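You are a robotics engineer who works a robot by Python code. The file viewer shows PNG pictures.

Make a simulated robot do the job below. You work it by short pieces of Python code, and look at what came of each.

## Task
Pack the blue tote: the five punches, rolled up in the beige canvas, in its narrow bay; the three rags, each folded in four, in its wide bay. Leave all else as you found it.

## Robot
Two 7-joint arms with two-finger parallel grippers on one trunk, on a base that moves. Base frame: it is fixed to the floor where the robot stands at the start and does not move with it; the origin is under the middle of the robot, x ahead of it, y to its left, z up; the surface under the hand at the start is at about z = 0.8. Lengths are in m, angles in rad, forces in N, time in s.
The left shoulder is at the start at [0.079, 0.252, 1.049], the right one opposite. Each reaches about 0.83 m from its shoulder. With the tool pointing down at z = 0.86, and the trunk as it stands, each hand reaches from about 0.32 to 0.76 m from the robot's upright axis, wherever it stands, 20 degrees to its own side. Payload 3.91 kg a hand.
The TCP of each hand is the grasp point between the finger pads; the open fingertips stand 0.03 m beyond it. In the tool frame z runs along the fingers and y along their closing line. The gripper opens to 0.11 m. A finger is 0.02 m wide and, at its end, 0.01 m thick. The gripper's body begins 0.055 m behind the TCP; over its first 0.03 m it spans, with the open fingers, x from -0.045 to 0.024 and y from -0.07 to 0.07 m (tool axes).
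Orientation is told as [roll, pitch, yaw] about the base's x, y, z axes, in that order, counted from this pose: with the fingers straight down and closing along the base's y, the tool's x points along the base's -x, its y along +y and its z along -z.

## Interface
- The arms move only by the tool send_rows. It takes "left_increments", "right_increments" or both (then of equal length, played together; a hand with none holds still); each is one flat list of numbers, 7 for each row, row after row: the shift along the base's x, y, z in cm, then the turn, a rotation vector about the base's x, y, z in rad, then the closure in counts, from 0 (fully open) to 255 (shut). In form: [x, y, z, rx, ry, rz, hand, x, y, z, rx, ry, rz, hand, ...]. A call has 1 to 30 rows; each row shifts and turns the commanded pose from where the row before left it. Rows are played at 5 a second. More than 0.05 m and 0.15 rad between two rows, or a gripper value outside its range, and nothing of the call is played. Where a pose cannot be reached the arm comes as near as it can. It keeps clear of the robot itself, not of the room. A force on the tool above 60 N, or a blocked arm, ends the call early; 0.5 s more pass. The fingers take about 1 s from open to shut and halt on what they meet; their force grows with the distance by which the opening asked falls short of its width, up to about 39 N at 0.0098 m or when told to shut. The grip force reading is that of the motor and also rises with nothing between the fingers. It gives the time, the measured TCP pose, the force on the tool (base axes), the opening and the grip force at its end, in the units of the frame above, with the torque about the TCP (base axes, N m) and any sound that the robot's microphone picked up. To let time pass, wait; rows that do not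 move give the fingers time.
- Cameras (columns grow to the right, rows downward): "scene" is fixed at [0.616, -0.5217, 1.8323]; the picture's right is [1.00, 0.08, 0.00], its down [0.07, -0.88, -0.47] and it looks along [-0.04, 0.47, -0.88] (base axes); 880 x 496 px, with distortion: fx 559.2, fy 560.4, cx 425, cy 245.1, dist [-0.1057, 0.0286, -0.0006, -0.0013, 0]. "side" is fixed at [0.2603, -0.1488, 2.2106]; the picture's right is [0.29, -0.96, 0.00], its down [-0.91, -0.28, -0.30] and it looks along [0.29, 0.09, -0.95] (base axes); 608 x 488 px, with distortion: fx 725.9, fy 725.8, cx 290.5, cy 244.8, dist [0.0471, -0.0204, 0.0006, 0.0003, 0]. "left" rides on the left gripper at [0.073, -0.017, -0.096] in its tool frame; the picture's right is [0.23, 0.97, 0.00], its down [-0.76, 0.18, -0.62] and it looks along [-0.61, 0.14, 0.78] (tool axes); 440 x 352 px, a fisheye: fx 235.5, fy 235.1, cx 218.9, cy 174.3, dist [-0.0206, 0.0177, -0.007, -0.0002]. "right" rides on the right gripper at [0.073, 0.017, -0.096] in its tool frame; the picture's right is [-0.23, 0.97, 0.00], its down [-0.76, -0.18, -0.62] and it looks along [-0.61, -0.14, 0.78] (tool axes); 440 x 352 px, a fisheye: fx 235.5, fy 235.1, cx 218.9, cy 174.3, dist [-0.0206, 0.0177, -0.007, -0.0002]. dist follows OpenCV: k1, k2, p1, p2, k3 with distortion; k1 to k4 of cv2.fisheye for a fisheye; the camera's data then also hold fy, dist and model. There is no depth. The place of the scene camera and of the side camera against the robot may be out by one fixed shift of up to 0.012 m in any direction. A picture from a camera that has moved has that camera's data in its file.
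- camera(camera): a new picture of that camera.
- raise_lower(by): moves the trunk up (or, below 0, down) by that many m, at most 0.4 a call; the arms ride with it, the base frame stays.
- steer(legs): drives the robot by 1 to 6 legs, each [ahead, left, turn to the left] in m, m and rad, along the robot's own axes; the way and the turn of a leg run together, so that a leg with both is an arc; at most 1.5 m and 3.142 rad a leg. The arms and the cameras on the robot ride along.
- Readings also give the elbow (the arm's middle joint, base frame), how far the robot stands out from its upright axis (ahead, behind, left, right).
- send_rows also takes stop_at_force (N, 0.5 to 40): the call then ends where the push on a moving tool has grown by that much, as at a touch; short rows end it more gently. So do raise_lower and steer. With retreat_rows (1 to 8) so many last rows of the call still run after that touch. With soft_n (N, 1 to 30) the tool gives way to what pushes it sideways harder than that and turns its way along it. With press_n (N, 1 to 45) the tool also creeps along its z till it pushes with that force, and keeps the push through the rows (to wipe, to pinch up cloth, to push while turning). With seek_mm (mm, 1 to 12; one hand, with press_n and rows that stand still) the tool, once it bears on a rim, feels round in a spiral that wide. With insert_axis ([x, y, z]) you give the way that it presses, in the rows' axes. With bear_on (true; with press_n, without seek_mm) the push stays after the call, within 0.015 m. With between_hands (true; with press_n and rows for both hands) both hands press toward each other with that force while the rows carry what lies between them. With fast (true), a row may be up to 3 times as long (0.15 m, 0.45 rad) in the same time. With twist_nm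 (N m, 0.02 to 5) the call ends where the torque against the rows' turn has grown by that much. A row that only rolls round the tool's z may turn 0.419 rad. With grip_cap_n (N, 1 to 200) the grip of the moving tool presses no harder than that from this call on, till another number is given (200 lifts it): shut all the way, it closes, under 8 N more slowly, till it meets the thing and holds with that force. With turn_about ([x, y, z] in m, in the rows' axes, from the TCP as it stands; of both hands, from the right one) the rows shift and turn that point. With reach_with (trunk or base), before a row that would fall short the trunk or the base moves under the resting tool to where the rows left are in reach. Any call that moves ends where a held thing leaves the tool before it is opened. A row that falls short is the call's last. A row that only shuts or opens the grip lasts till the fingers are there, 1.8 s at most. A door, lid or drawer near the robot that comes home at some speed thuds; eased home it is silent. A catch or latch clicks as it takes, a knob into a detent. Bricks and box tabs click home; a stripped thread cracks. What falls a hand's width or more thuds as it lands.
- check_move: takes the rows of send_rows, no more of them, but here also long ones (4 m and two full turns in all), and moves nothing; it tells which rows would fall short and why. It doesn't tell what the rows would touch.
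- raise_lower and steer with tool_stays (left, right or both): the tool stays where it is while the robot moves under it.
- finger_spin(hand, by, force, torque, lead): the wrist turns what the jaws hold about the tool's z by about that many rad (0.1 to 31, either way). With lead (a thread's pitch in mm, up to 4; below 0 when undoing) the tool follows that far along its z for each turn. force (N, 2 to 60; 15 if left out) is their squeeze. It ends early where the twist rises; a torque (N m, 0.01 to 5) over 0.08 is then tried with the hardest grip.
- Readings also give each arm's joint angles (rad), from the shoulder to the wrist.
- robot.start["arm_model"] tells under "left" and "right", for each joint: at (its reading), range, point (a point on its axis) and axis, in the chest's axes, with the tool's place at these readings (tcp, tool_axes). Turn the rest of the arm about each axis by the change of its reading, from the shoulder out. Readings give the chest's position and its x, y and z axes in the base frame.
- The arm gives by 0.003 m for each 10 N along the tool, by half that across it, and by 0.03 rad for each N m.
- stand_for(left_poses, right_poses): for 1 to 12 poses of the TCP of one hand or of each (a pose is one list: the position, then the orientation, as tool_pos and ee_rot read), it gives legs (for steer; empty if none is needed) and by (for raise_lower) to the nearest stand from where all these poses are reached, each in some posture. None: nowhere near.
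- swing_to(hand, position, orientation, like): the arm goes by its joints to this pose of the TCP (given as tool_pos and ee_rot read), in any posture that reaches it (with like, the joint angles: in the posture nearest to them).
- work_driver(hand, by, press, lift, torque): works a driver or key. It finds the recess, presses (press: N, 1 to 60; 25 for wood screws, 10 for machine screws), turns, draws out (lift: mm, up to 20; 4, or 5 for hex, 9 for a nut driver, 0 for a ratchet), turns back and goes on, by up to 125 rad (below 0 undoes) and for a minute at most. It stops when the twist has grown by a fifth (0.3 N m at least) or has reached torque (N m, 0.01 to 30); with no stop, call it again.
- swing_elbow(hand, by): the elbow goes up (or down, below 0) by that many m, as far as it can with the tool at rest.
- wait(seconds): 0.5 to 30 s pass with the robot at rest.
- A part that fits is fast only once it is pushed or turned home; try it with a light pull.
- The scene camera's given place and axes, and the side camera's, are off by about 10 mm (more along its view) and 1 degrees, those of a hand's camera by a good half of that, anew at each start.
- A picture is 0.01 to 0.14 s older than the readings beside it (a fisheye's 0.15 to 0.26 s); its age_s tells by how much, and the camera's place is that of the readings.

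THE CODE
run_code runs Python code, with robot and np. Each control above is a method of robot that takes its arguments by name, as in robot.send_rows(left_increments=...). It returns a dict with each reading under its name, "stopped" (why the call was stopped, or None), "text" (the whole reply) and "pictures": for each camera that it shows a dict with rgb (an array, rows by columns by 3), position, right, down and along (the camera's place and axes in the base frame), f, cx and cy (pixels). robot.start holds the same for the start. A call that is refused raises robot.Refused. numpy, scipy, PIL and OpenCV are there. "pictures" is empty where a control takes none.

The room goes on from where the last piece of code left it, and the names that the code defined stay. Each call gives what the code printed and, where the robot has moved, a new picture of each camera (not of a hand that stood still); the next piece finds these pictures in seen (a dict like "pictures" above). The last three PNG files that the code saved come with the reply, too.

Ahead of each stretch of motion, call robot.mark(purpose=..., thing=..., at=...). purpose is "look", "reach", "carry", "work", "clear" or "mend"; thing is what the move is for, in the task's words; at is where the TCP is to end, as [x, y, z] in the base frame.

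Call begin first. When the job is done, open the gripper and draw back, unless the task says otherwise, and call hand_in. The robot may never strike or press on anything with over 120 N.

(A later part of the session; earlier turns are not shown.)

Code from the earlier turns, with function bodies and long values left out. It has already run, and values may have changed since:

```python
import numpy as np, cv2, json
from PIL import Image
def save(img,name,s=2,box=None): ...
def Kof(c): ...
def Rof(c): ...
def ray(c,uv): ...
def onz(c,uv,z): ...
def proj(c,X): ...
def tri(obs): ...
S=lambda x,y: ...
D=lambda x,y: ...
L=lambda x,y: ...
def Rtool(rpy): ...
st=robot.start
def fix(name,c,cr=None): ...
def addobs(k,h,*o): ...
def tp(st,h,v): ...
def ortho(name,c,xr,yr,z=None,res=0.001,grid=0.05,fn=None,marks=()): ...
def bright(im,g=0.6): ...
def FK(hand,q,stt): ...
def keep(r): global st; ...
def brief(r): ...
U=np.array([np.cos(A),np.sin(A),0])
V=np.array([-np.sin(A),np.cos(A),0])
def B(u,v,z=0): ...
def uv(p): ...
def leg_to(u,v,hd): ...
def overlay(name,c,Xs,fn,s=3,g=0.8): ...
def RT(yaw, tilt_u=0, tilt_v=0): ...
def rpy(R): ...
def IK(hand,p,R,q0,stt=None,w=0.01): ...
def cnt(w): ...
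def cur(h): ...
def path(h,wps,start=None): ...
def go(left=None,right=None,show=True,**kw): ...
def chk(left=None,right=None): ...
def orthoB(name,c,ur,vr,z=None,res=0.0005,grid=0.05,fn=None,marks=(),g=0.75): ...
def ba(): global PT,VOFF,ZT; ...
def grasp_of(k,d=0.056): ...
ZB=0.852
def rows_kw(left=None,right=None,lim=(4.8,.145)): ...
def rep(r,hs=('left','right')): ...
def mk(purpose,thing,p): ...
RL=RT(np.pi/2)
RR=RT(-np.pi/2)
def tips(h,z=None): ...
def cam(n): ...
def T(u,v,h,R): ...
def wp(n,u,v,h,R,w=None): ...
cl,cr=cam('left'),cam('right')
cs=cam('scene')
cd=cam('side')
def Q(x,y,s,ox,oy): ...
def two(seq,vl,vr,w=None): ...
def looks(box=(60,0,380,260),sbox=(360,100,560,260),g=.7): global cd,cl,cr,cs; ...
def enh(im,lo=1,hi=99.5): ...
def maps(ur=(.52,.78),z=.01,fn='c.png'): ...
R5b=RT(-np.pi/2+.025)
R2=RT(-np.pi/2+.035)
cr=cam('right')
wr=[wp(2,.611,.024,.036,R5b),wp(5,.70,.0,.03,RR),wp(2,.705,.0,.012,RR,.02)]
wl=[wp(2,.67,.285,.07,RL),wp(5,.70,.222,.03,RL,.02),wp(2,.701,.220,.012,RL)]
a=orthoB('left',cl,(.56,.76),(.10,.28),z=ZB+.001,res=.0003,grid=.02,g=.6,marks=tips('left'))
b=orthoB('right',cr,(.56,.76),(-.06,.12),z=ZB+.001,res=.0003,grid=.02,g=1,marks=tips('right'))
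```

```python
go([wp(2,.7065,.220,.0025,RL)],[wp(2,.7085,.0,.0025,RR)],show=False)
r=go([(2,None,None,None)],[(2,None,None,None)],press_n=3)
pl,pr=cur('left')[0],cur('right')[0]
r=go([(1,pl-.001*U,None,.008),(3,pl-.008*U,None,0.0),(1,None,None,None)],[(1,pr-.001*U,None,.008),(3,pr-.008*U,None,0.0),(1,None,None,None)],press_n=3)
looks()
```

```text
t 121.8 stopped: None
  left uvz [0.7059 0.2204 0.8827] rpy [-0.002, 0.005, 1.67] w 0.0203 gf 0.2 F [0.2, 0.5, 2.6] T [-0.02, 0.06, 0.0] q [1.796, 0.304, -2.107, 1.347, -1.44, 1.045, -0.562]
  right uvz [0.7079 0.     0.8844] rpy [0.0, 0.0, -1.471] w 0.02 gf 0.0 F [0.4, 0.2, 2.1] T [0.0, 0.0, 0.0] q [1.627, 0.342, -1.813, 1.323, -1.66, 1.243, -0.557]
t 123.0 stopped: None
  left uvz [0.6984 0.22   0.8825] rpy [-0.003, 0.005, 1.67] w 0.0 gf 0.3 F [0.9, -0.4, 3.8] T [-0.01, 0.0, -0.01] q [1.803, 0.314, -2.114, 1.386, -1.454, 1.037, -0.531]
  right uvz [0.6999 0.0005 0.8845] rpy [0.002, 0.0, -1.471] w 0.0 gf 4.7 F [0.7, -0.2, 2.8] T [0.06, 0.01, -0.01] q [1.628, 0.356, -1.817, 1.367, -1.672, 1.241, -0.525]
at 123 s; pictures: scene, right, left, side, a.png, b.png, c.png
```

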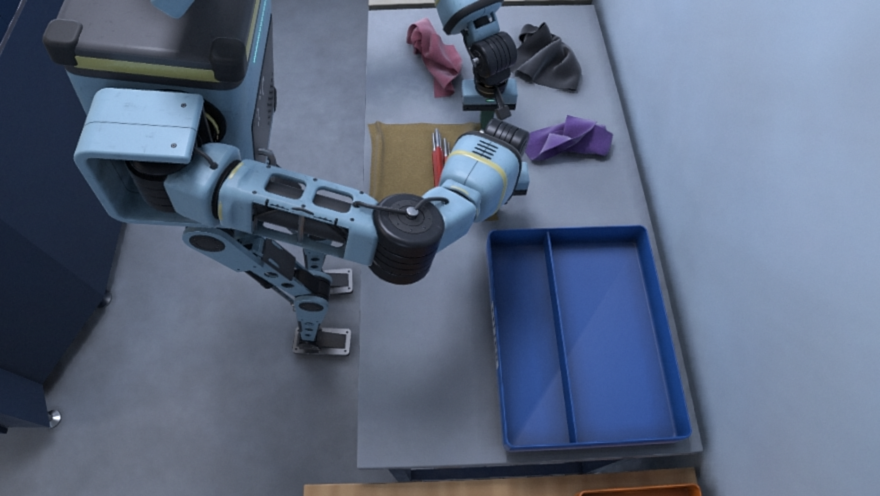

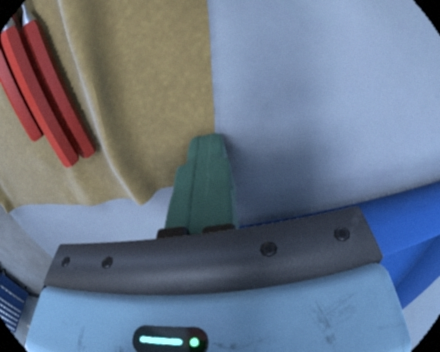

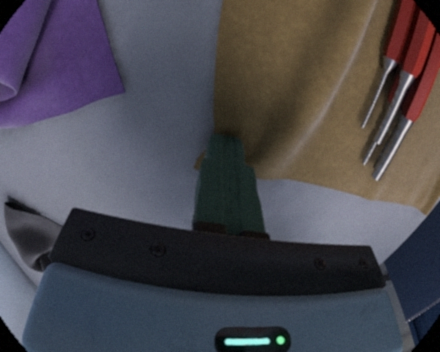

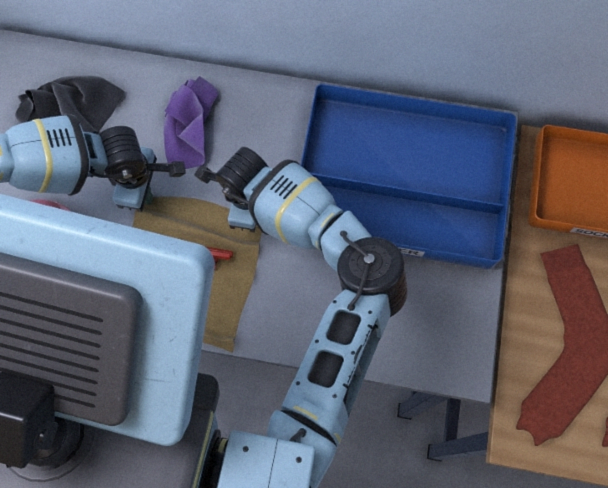

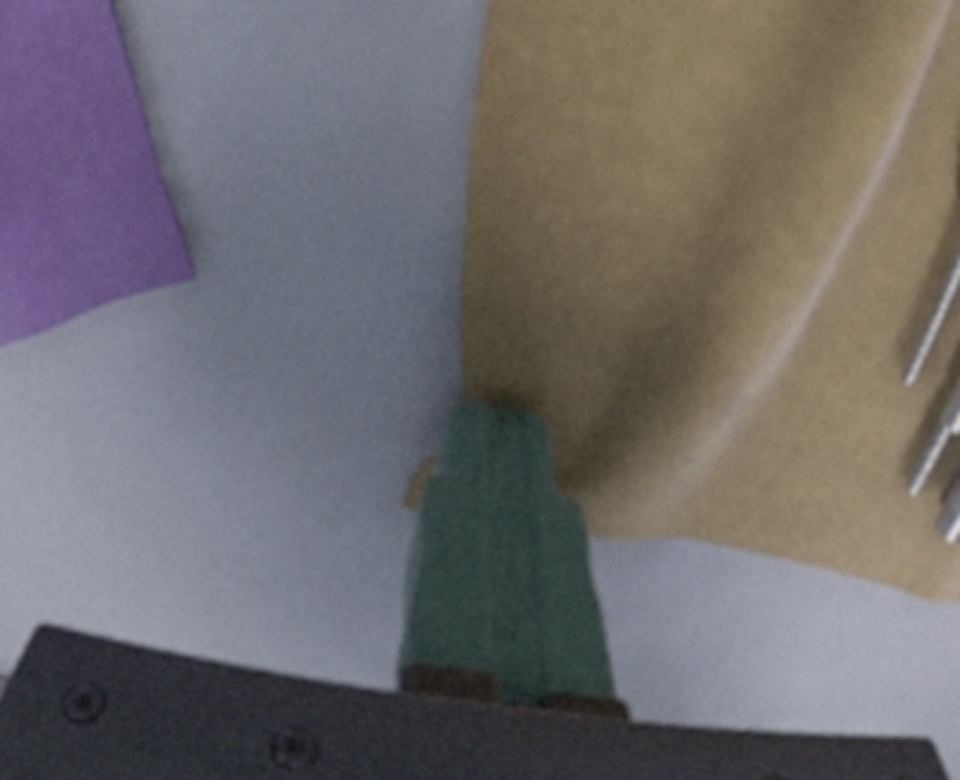

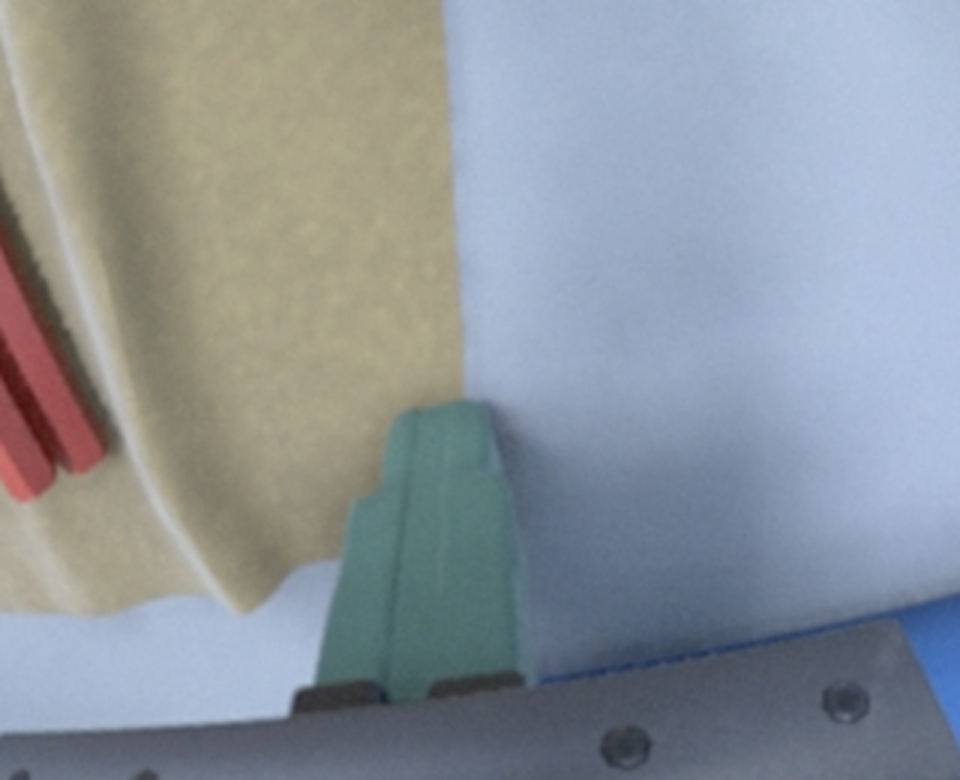

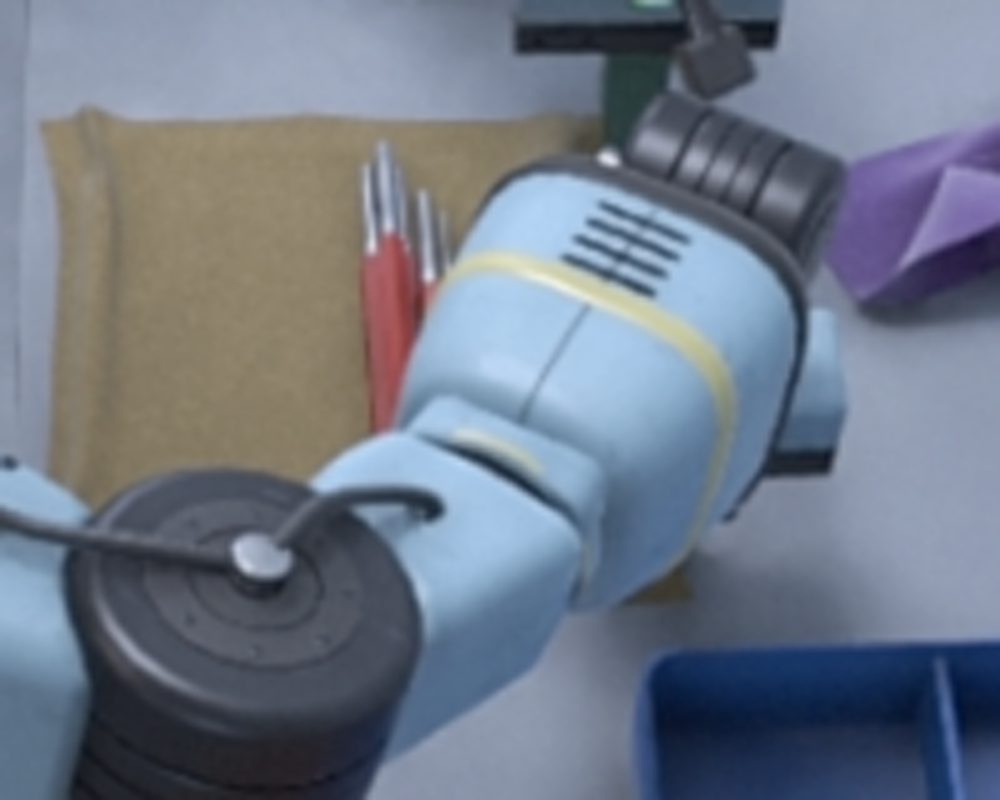

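```python
R0=RT(0)
wl=[wp(2,.699,.222,.016,RT(np.pi/2-.2)),wp(9,.70,.217,.016,R0,.034)]
wr=[wp(2,.70,.0,.016,RT(-np.pi/2+.2)),wp(9,.70,-.001,.016,R0,.034)]
chk(wl,wr)
mk('mend','beige canvas',wr[-1][1])
go(wl,wr);looks()
def maps2(ur,vl,vr,z=.001,fn='b.png',res=.0003):
    a=orthoB('left',cl,ur,vl,z=ZB+z,res=res,grid=.02,g=.6,marks=tips('left'))
    b=orthoB('right',cr,ur,vr,z=ZB+z,res=res,grid=.02,g=.9,marks=tips('right'))
    Image.fromarray(np.hstack([a,b])).save(fn)
maps2((.58,.76),(.12,.30),(-.08,.10))
```

```text
every row is in reach
t 125.8 stopped: None
  left uvz [0.6993 0.2171 0.8968] rpy [-0.002, -0.003, 0.097] w 0.0338 gf 0.0 F [0.0, 0.2, -0.3] T [-0.04, 0.0, 0.0] q [1.798, 0.333, -2.047, 1.405, -1.491, 1.098, -2.089]
  right uvz [ 0.7003 -0.0013  0.8976] rpy [0.004, 0.002, 0.103] w 0.0346 gf 0.1 F [-0.4, -0.4, 0.3] T [0.06, -0.04, -0.01] q [1.662, 0.368, -1.824, 1.389, -1.642, 1.25, -2.096]
at 126 s; pictures: scene, right, left, side, a.png, c.png, b.png
```

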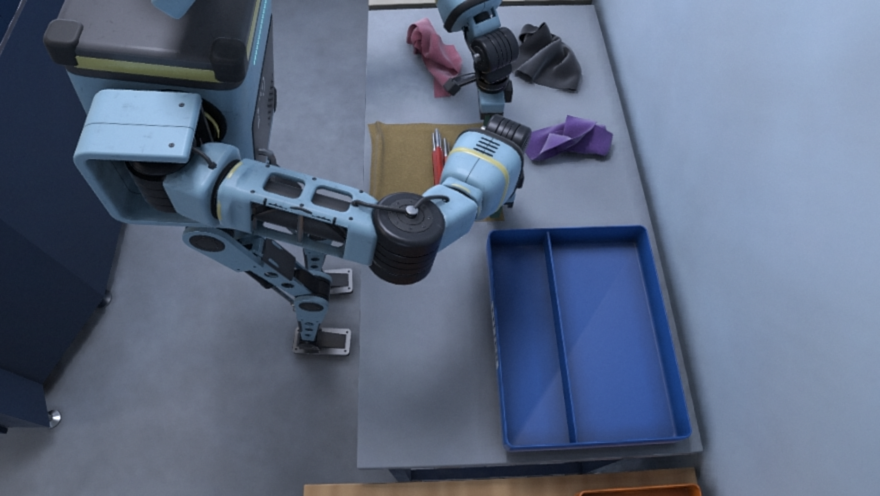

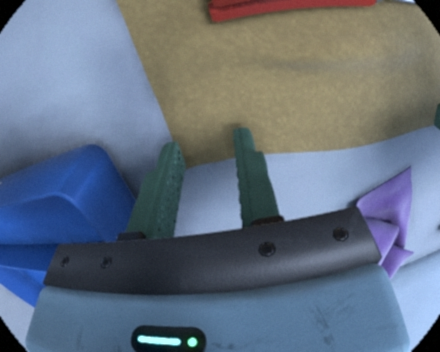

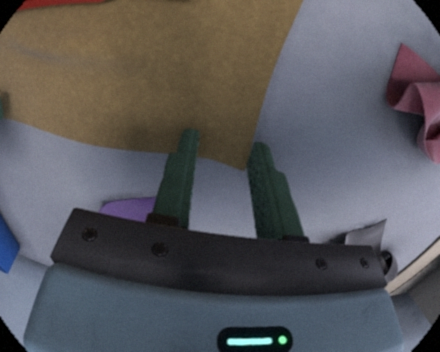

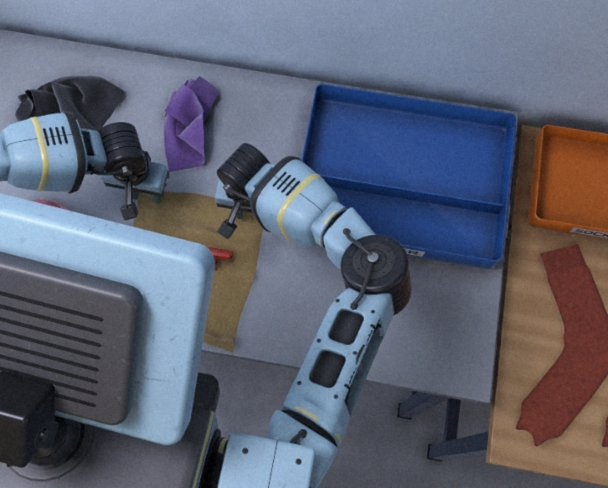

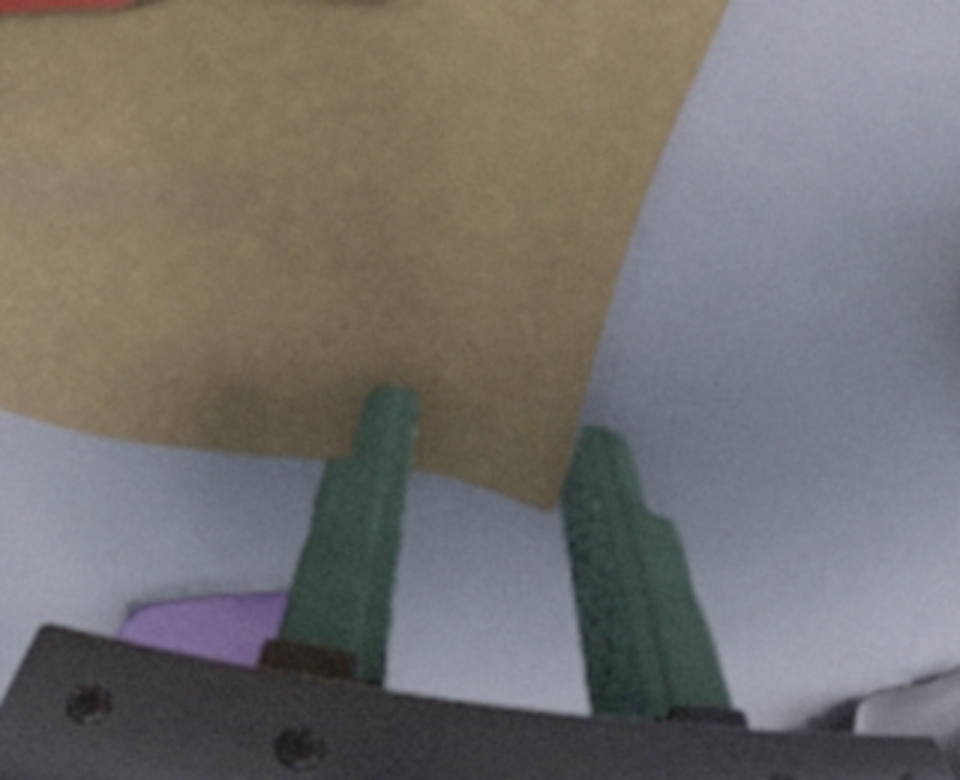

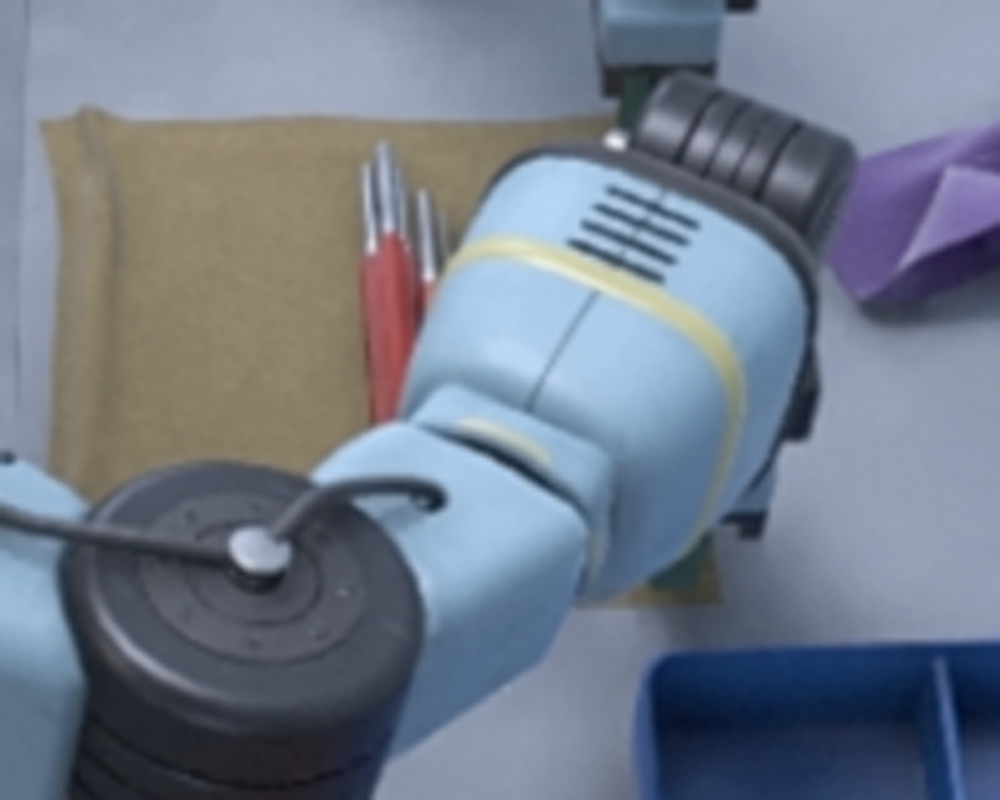

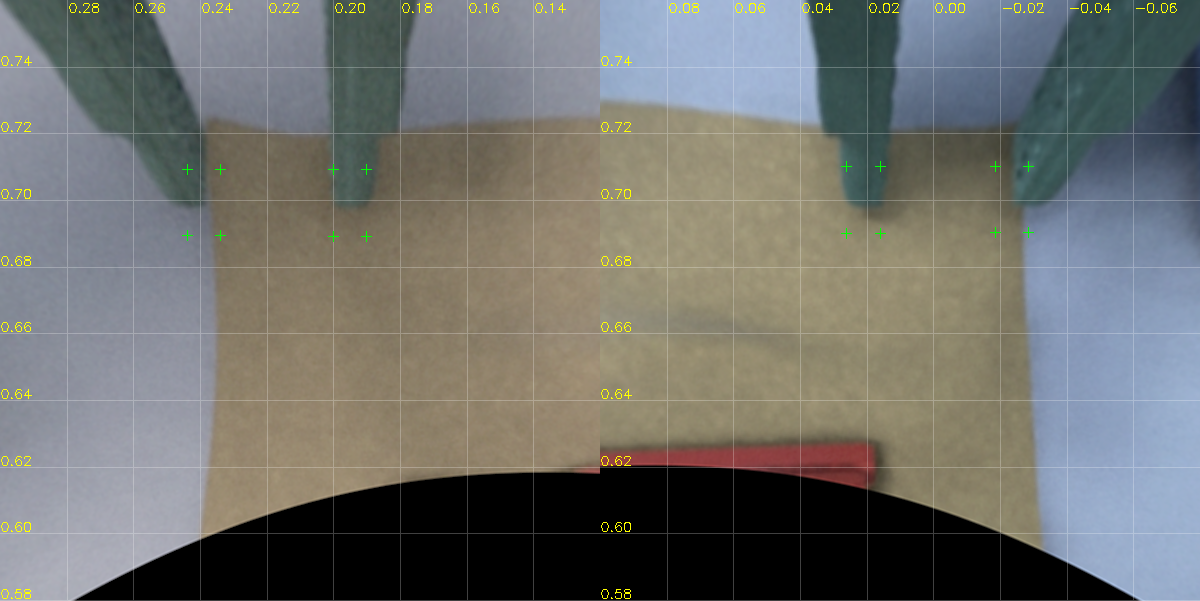

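```python
mk('reach','beige canvas',T(.7145,-.002,0,R0))
go([wp(3,.7135,.214,.0025,R0)],[wp(3,.7145,-.002,.003,R0)],show=False)
r=go([(3,None,None,None)],[(3,None,None,None)],press_n=5)
pl,pr=cur('left')[0],cur('right')[0]
r=go([(4,pl-.013*V,None,0.0),(2,None,None,None)],[(4,pr+.013*V,None,0.0),(2,None,None,None)],press_n=5)
looks()
```

```text
t 127.7 stopped: None
  left uvz [0.7142 0.2143 0.8824] rpy [0.009, 0.002, 0.101] w 0.0338 gf 0.1 F [-0.7, 1.2, 9.0] T [0.04, 0.02, -0.01] q [1.751, 0.284, -2.039, 1.281, -1.473, 1.107, -2.154]
  right uvz [ 0.7143 -0.0024  0.8846] rpy [-0.005, 0.0, 0.097] w 0.0346 gf 0.0 F [0.4, -0.8, 5.3] T [0.08, -0.08, -0.02] q [1.634, 0.33, -1.826, 1.286, -1.641, 1.239, -2.152]
t 129.1 stopped: None
  left uvz [0.7141 0.2018 0.8827] rpy [0.007, -0.002, 0.108] w 0.0026 gf 15.9 F [-1.1, 1.0, 5.9] T [-0.03, 0.06, -0.01] q [1.749, 0.257, -2.033, 1.269, -1.475, 1.11, -2.129]
  right uvz [0.714  0.011  0.8845] rpy [-0.009, -0.002, 0.098] w 0.0021 gf 20.1 F [0.2, -0.7, 3.5] T [-0.02, -0.02, 0.0] q [1.634, 0.297, -1.824, 1.272, -1.644, 1.244, -2.133]
at 129 s; pictures: scene, right, left, side, a.png, b.png, c.png
```

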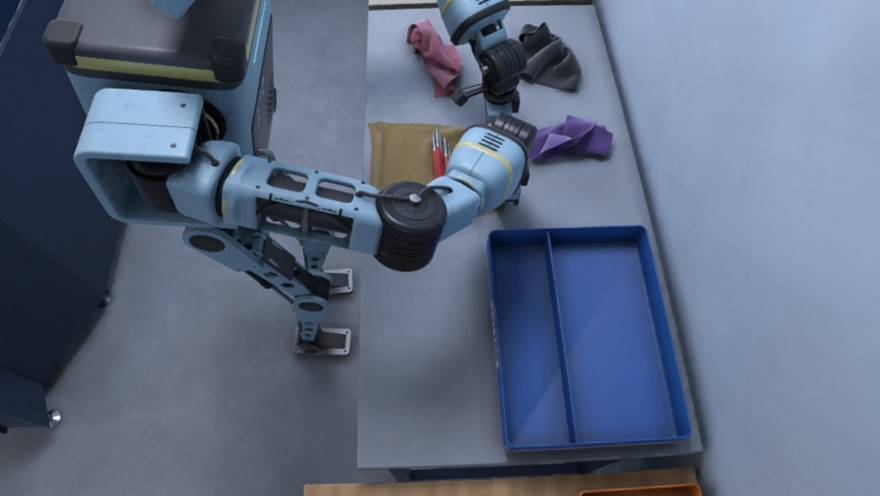

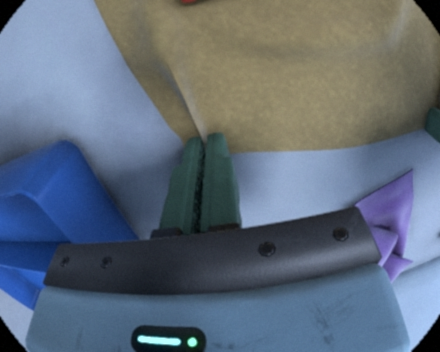

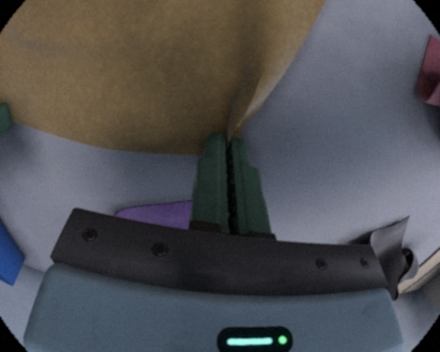

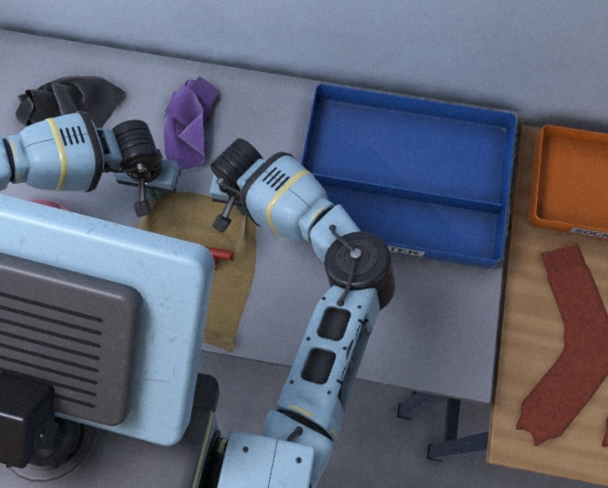

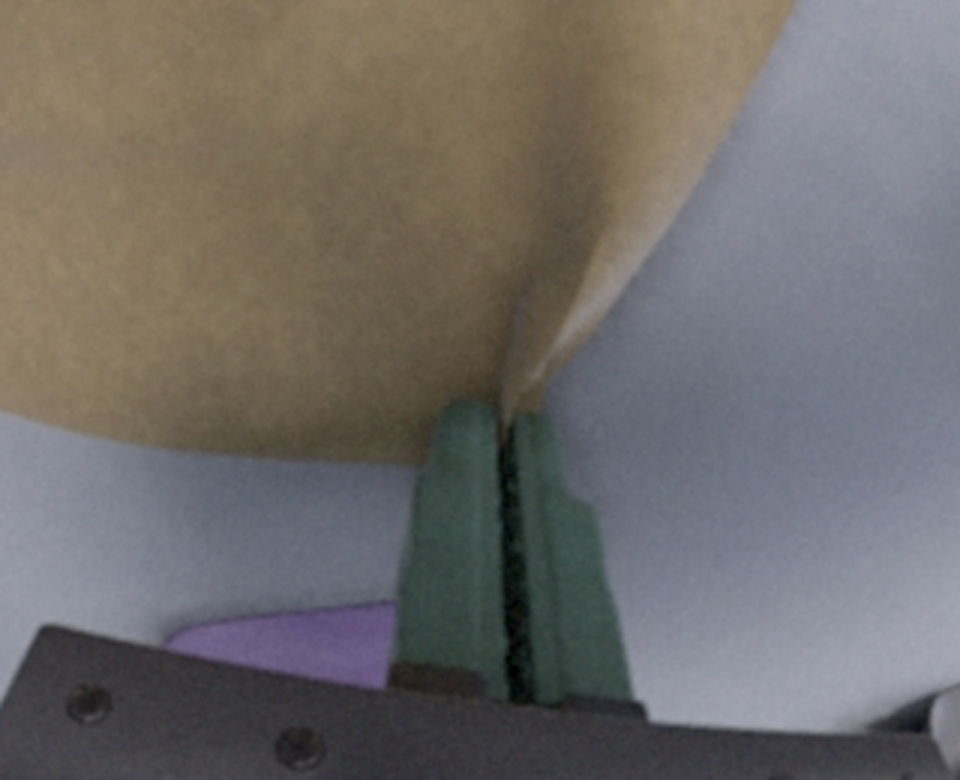

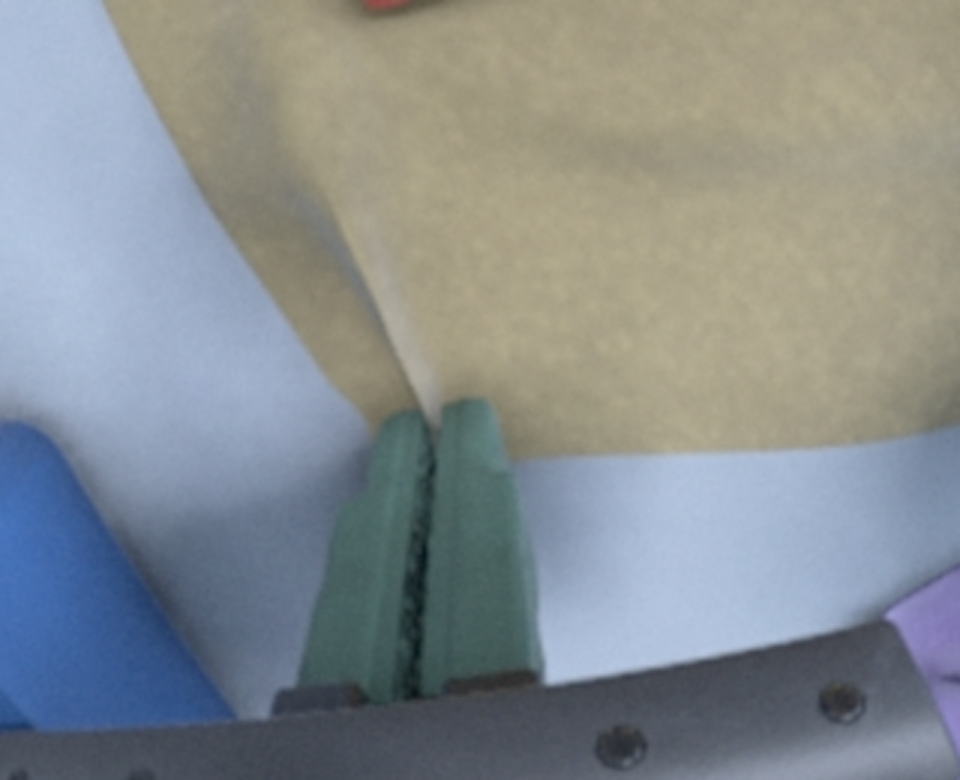

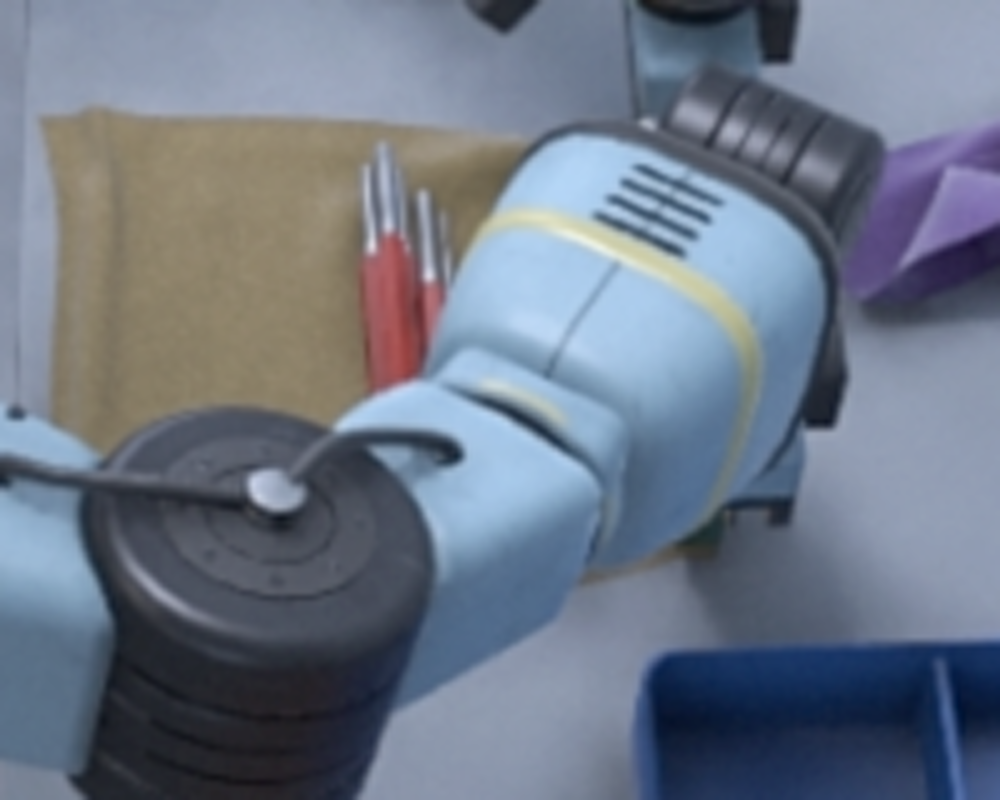

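```python
def wg(n,u,v,h,t,w=None):
    R=RT(0,0,t); return (n,B(u,v,ZB+h)-0.03*R[:,2]-0.01*R[:,0],R,w)
seq=[(3,.692,.028,-.15),(3,.665,.053,-.35),(3,.632,.061,-.55),(3,.602,.052,-.72)]
wl=[wg(n,u,.2025,h,t) for n,u,h,t in seq];wr=[wg(n,u,.010,h,t) for n,u,h,t in seq]
chk(wl+[wg(3,.579,.2025,.033,-.8)],wr+[wg(3,.579,.01,.033,-.8)])
mk('work','beige canvas',wr[-1][1])
go(wl,wr);looks()
```

```text
every row is in reach
t 132.1 stopped: None
  left uvz [0.5894 0.2021 0.9304] rpy [-0.003, -0.712, 0.094] w 0.0026 gf 15.5 F [0.0, 0.1, -0.3] T [0.03, 0.01, -0.07] q [1.866, 0.363, -2.234, 2.224, -2.615, 1.381, -0.955]
  right uvz [0.5895 0.0108 0.9312] rpy [0.01, -0.723, 0.096] w 0.0021 gf 20.5 F [0.0, 0.3, 0.1] T [-0.04, 0.02, -0.02] q [1.679, 0.469, -2.044, 2.225, -2.688, 1.489, -1.136]
at 132 s; pictures: scene, right, left, side, a.png, b.png, c.png
```

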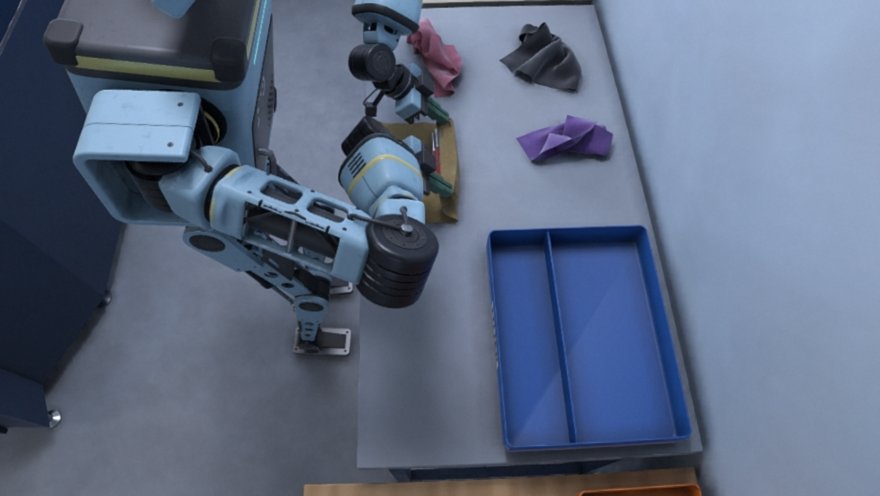

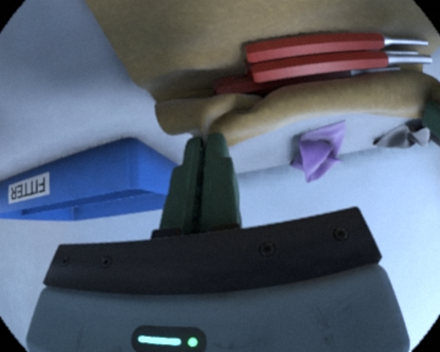

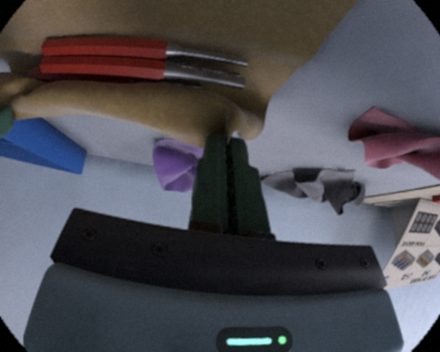

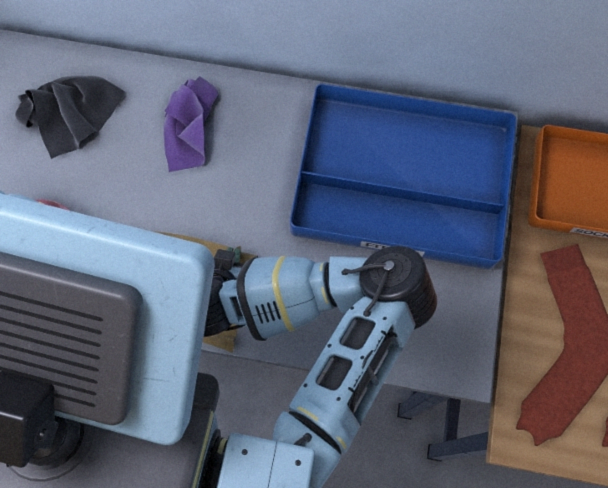

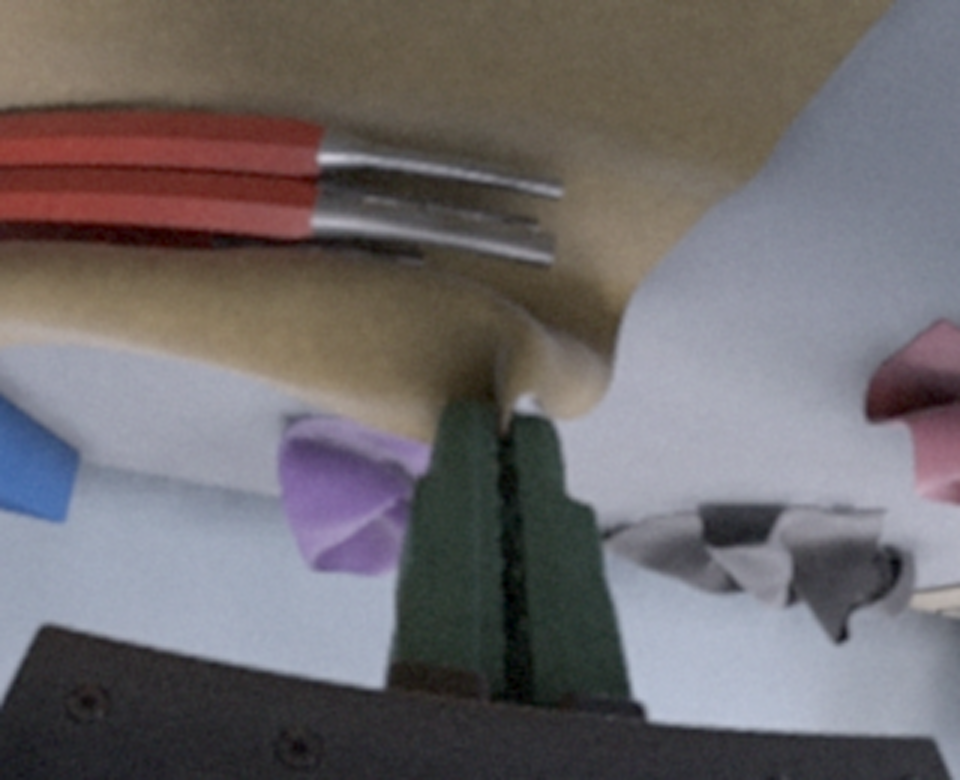

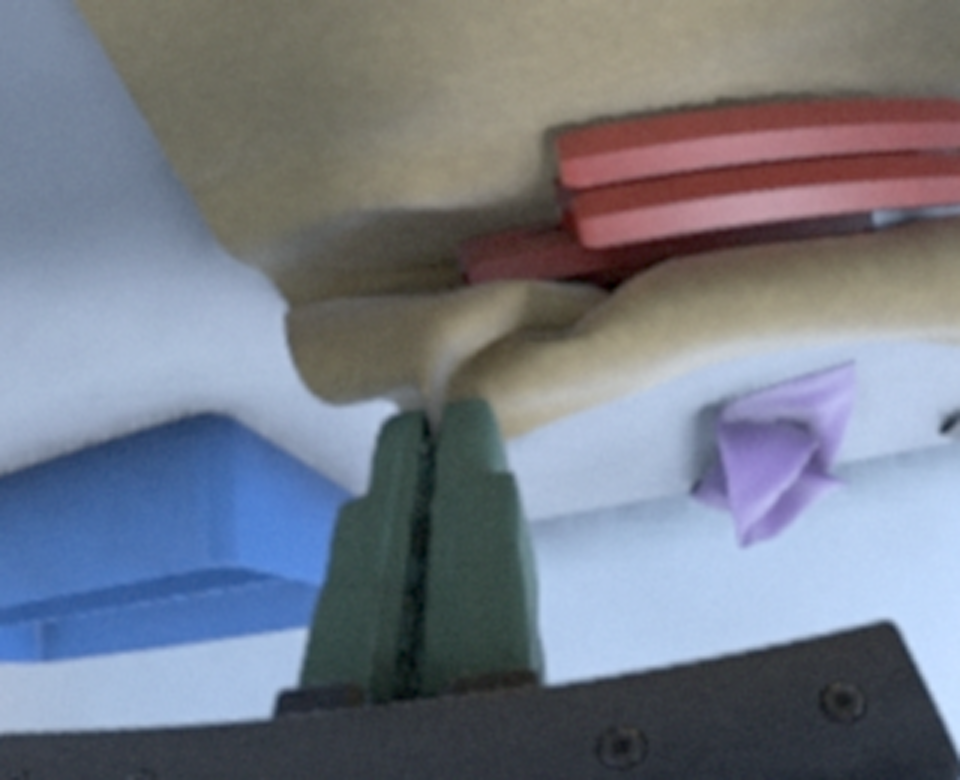

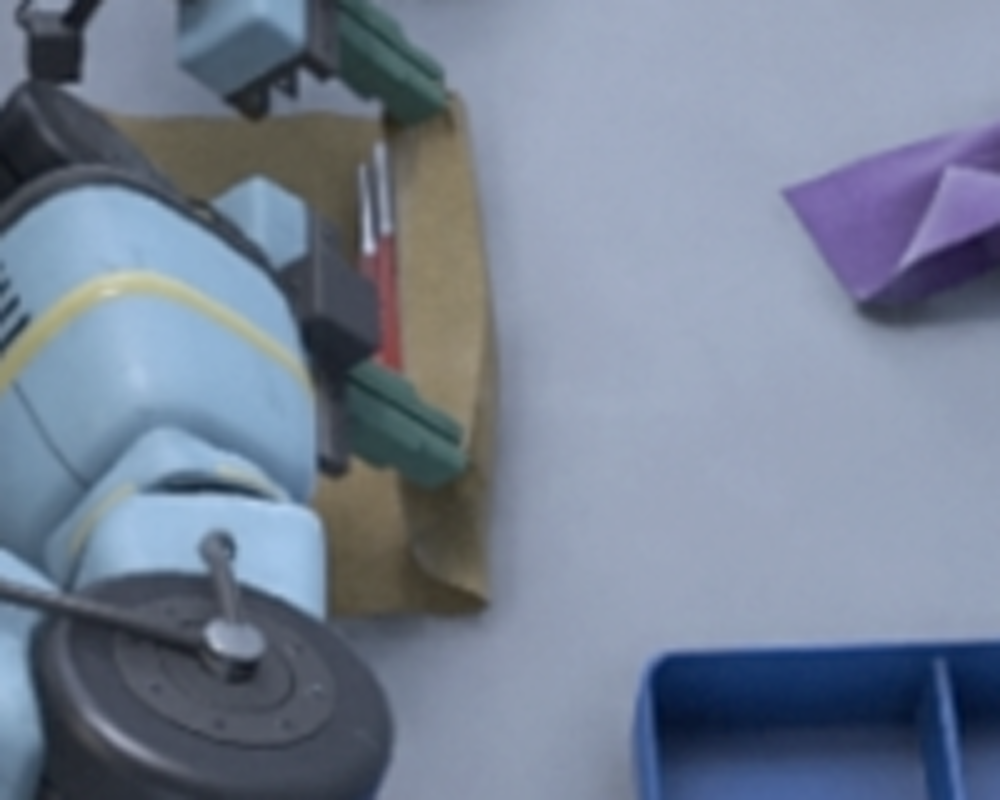

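```python
seq=[(3,.585,.049,-.75),(3,.573,.041,-.75)]
wl=[wg(n,u,.2035,h,t) for n,u,h,t in seq];wr=[wg(n,u,.009,h,t) for n,u,h,t in seq]
chk(wl,wr)
mk('work','beige canvas',wr[-1][1])
go(wl,wr);looks()
```

```text
every row is in reach
t 133.8 stopped: None
  left uvz [0.5595 0.2039 0.9214] rpy [0.007, -0.752, 0.094] w 0.0026 gf 16.0 F [0.4, -0.2, -0.2] T [0.01, 0.04, -0.08] q [1.81, 0.328, -2.265, 2.288, -2.697, 1.511, -0.869]
  right uvz [0.56   0.0087 0.9221] rpy [-0.002, -0.746, 0.098] w 0.0021 gf 20.5 F [0.0, 0.1, 0.5] T [0.02, 0.04, 0.04] q [1.632, 0.447, -2.08, 2.286, -2.763, 1.59, -1.07]
at 134 s; pictures: scene, right, left, side, a.png, b.png, c.png
```

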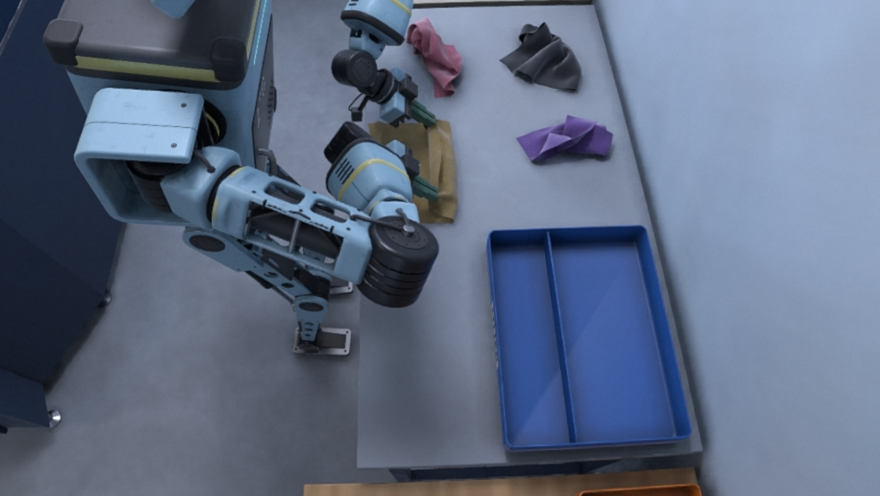

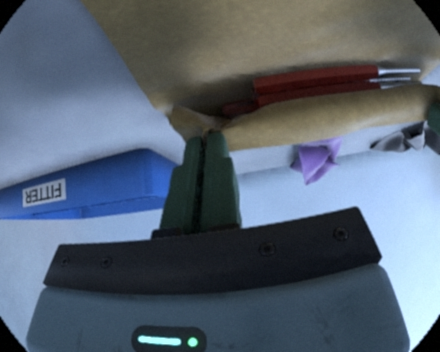

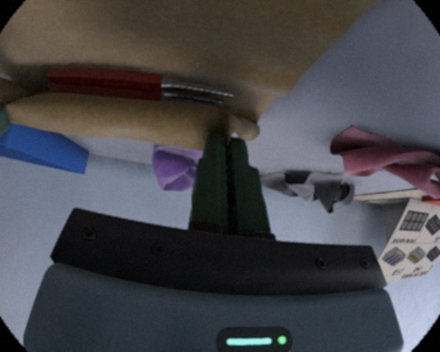

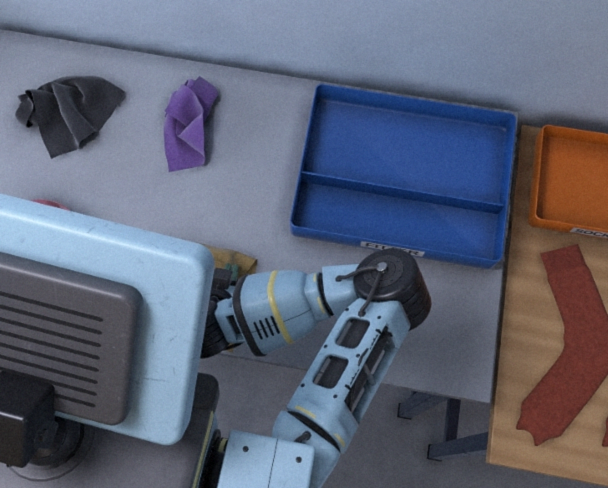

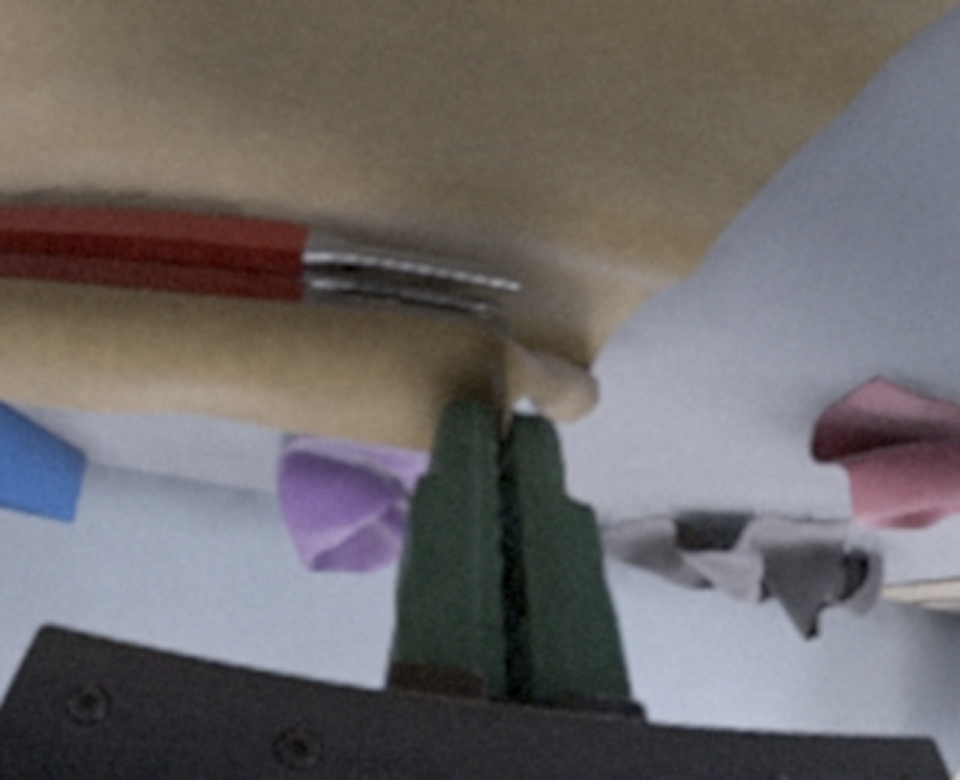

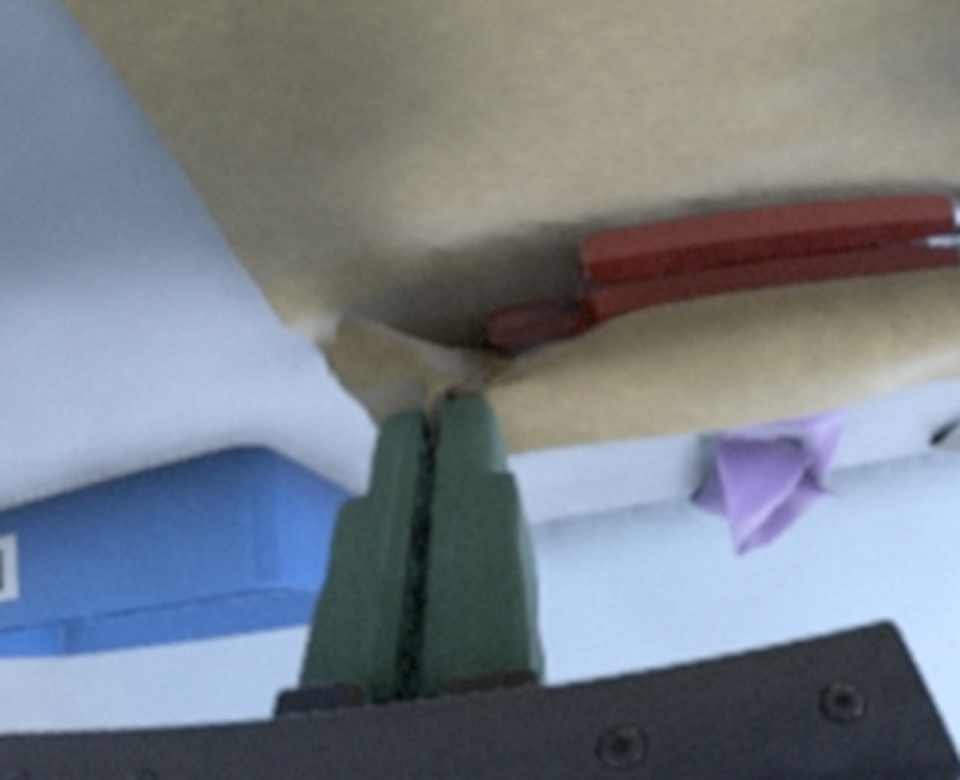

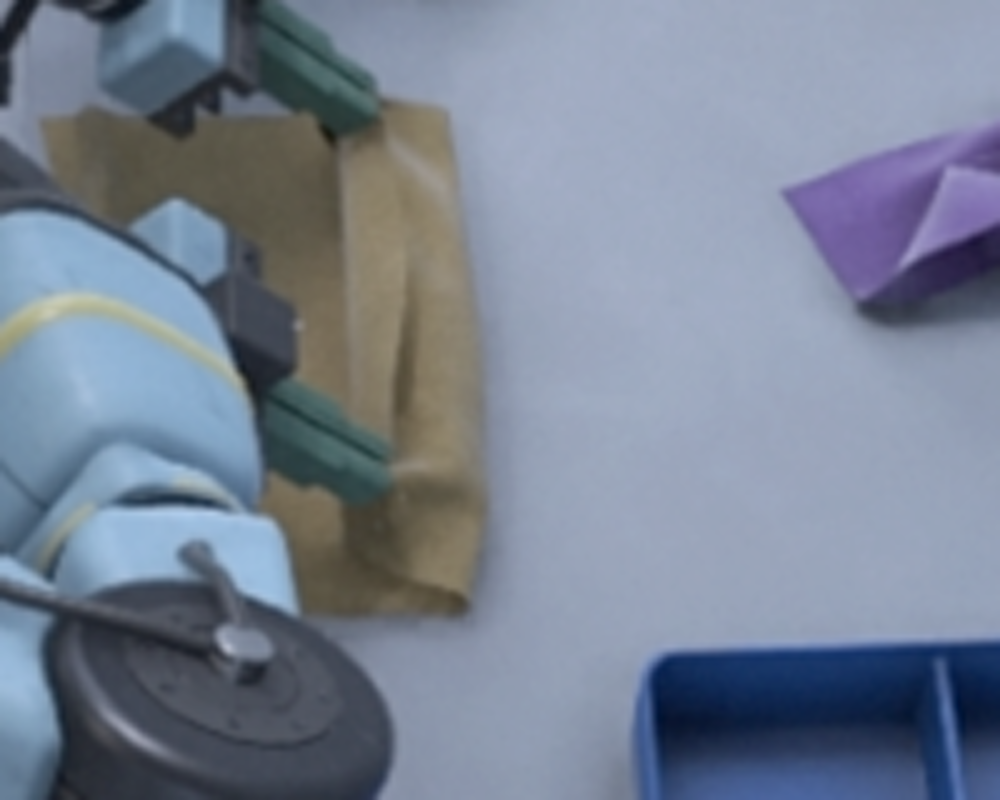

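```python
orthoB('scene',cs,(.50,.68),(-.06,.30),z=ZB+.012,res=.0003,fn='a.png',grid=.02)
orthoB('side',cd,(.50,.68),(-.06,.30),z=ZB+.012,res=.0003,fn='b.png',grid=.02)
fl,fr,fs=fix('left',cl),fix('right',cr),fix('scene',cs)
# the free edge in the middle: rays of the hand cameras against the scene camera's
for p in [(408,250),(400,330),(393,400)]:
    d=ray(fs,Q(*p,5,360,100))
    for hh in (.03,.04,.05,.06):
        X=onz(fs,Q(*p,5,360,100),ZB+hh); print(p,hh,uv(X),(proj(fl,X)-[60,0])*3,(proj(fr,X)-[60,0])*3)
```

```text
(408, 250) 0.03 [0.5951 0.1354 0.882 ] [209.7978 344.6639] [935.4622 315.2464]
(408, 250) 0.04 [0.5947 0.1278 0.892 ] [170.0652 378.812 ] [924.3365 353.3824]
(408, 250) 0.05 [0.5944 0.1202 0.902 ] [130.8716 414.0186] [911.5494 394.0941]
(408, 250) 0.06 [0.594  0.1126 0.912 ] [ 92.6543 449.9046] [896.9318 437.3376]
(400, 330) 0.03 [0.5904 0.0936 0.882 ] [ 54.2673 319.6431] [799.1212 323.4459]
(400, 330) 0.04 [0.59   0.0864 0.892 ] [ 18.8212 353.9536] [783.1759 365.7813]
(400, 330) 0.05 [0.5897 0.0793 0.902 ] [-15.3073 388.8779] [765.453  410.8239]
(400, 330) 0.06 [0.5894 0.0721 0.912 ] [-47.8514 424.0843] [745.888  458.3788]
(393, 400) 0.03 [0.5863 0.0582 0.882 ] [-58.5404 304.4998] [658.1107 336.6422]
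(393, 400) 0.04 [0.5861 0.0514 0.892 ] [-89.2711 338.136 ] [638.0753 382.1907]
(393, 400) 0.05 [0.5858 0.0446 0.902 ] [-118.4515  372.0937] [616.5604 430.2537]
(393, 400) 0.06 [0.5855 0.0378 0.912 ] [-145.9346  406.1053] [593.6814 480.4486]
at 134 s; pictures: a.png, b.png
```

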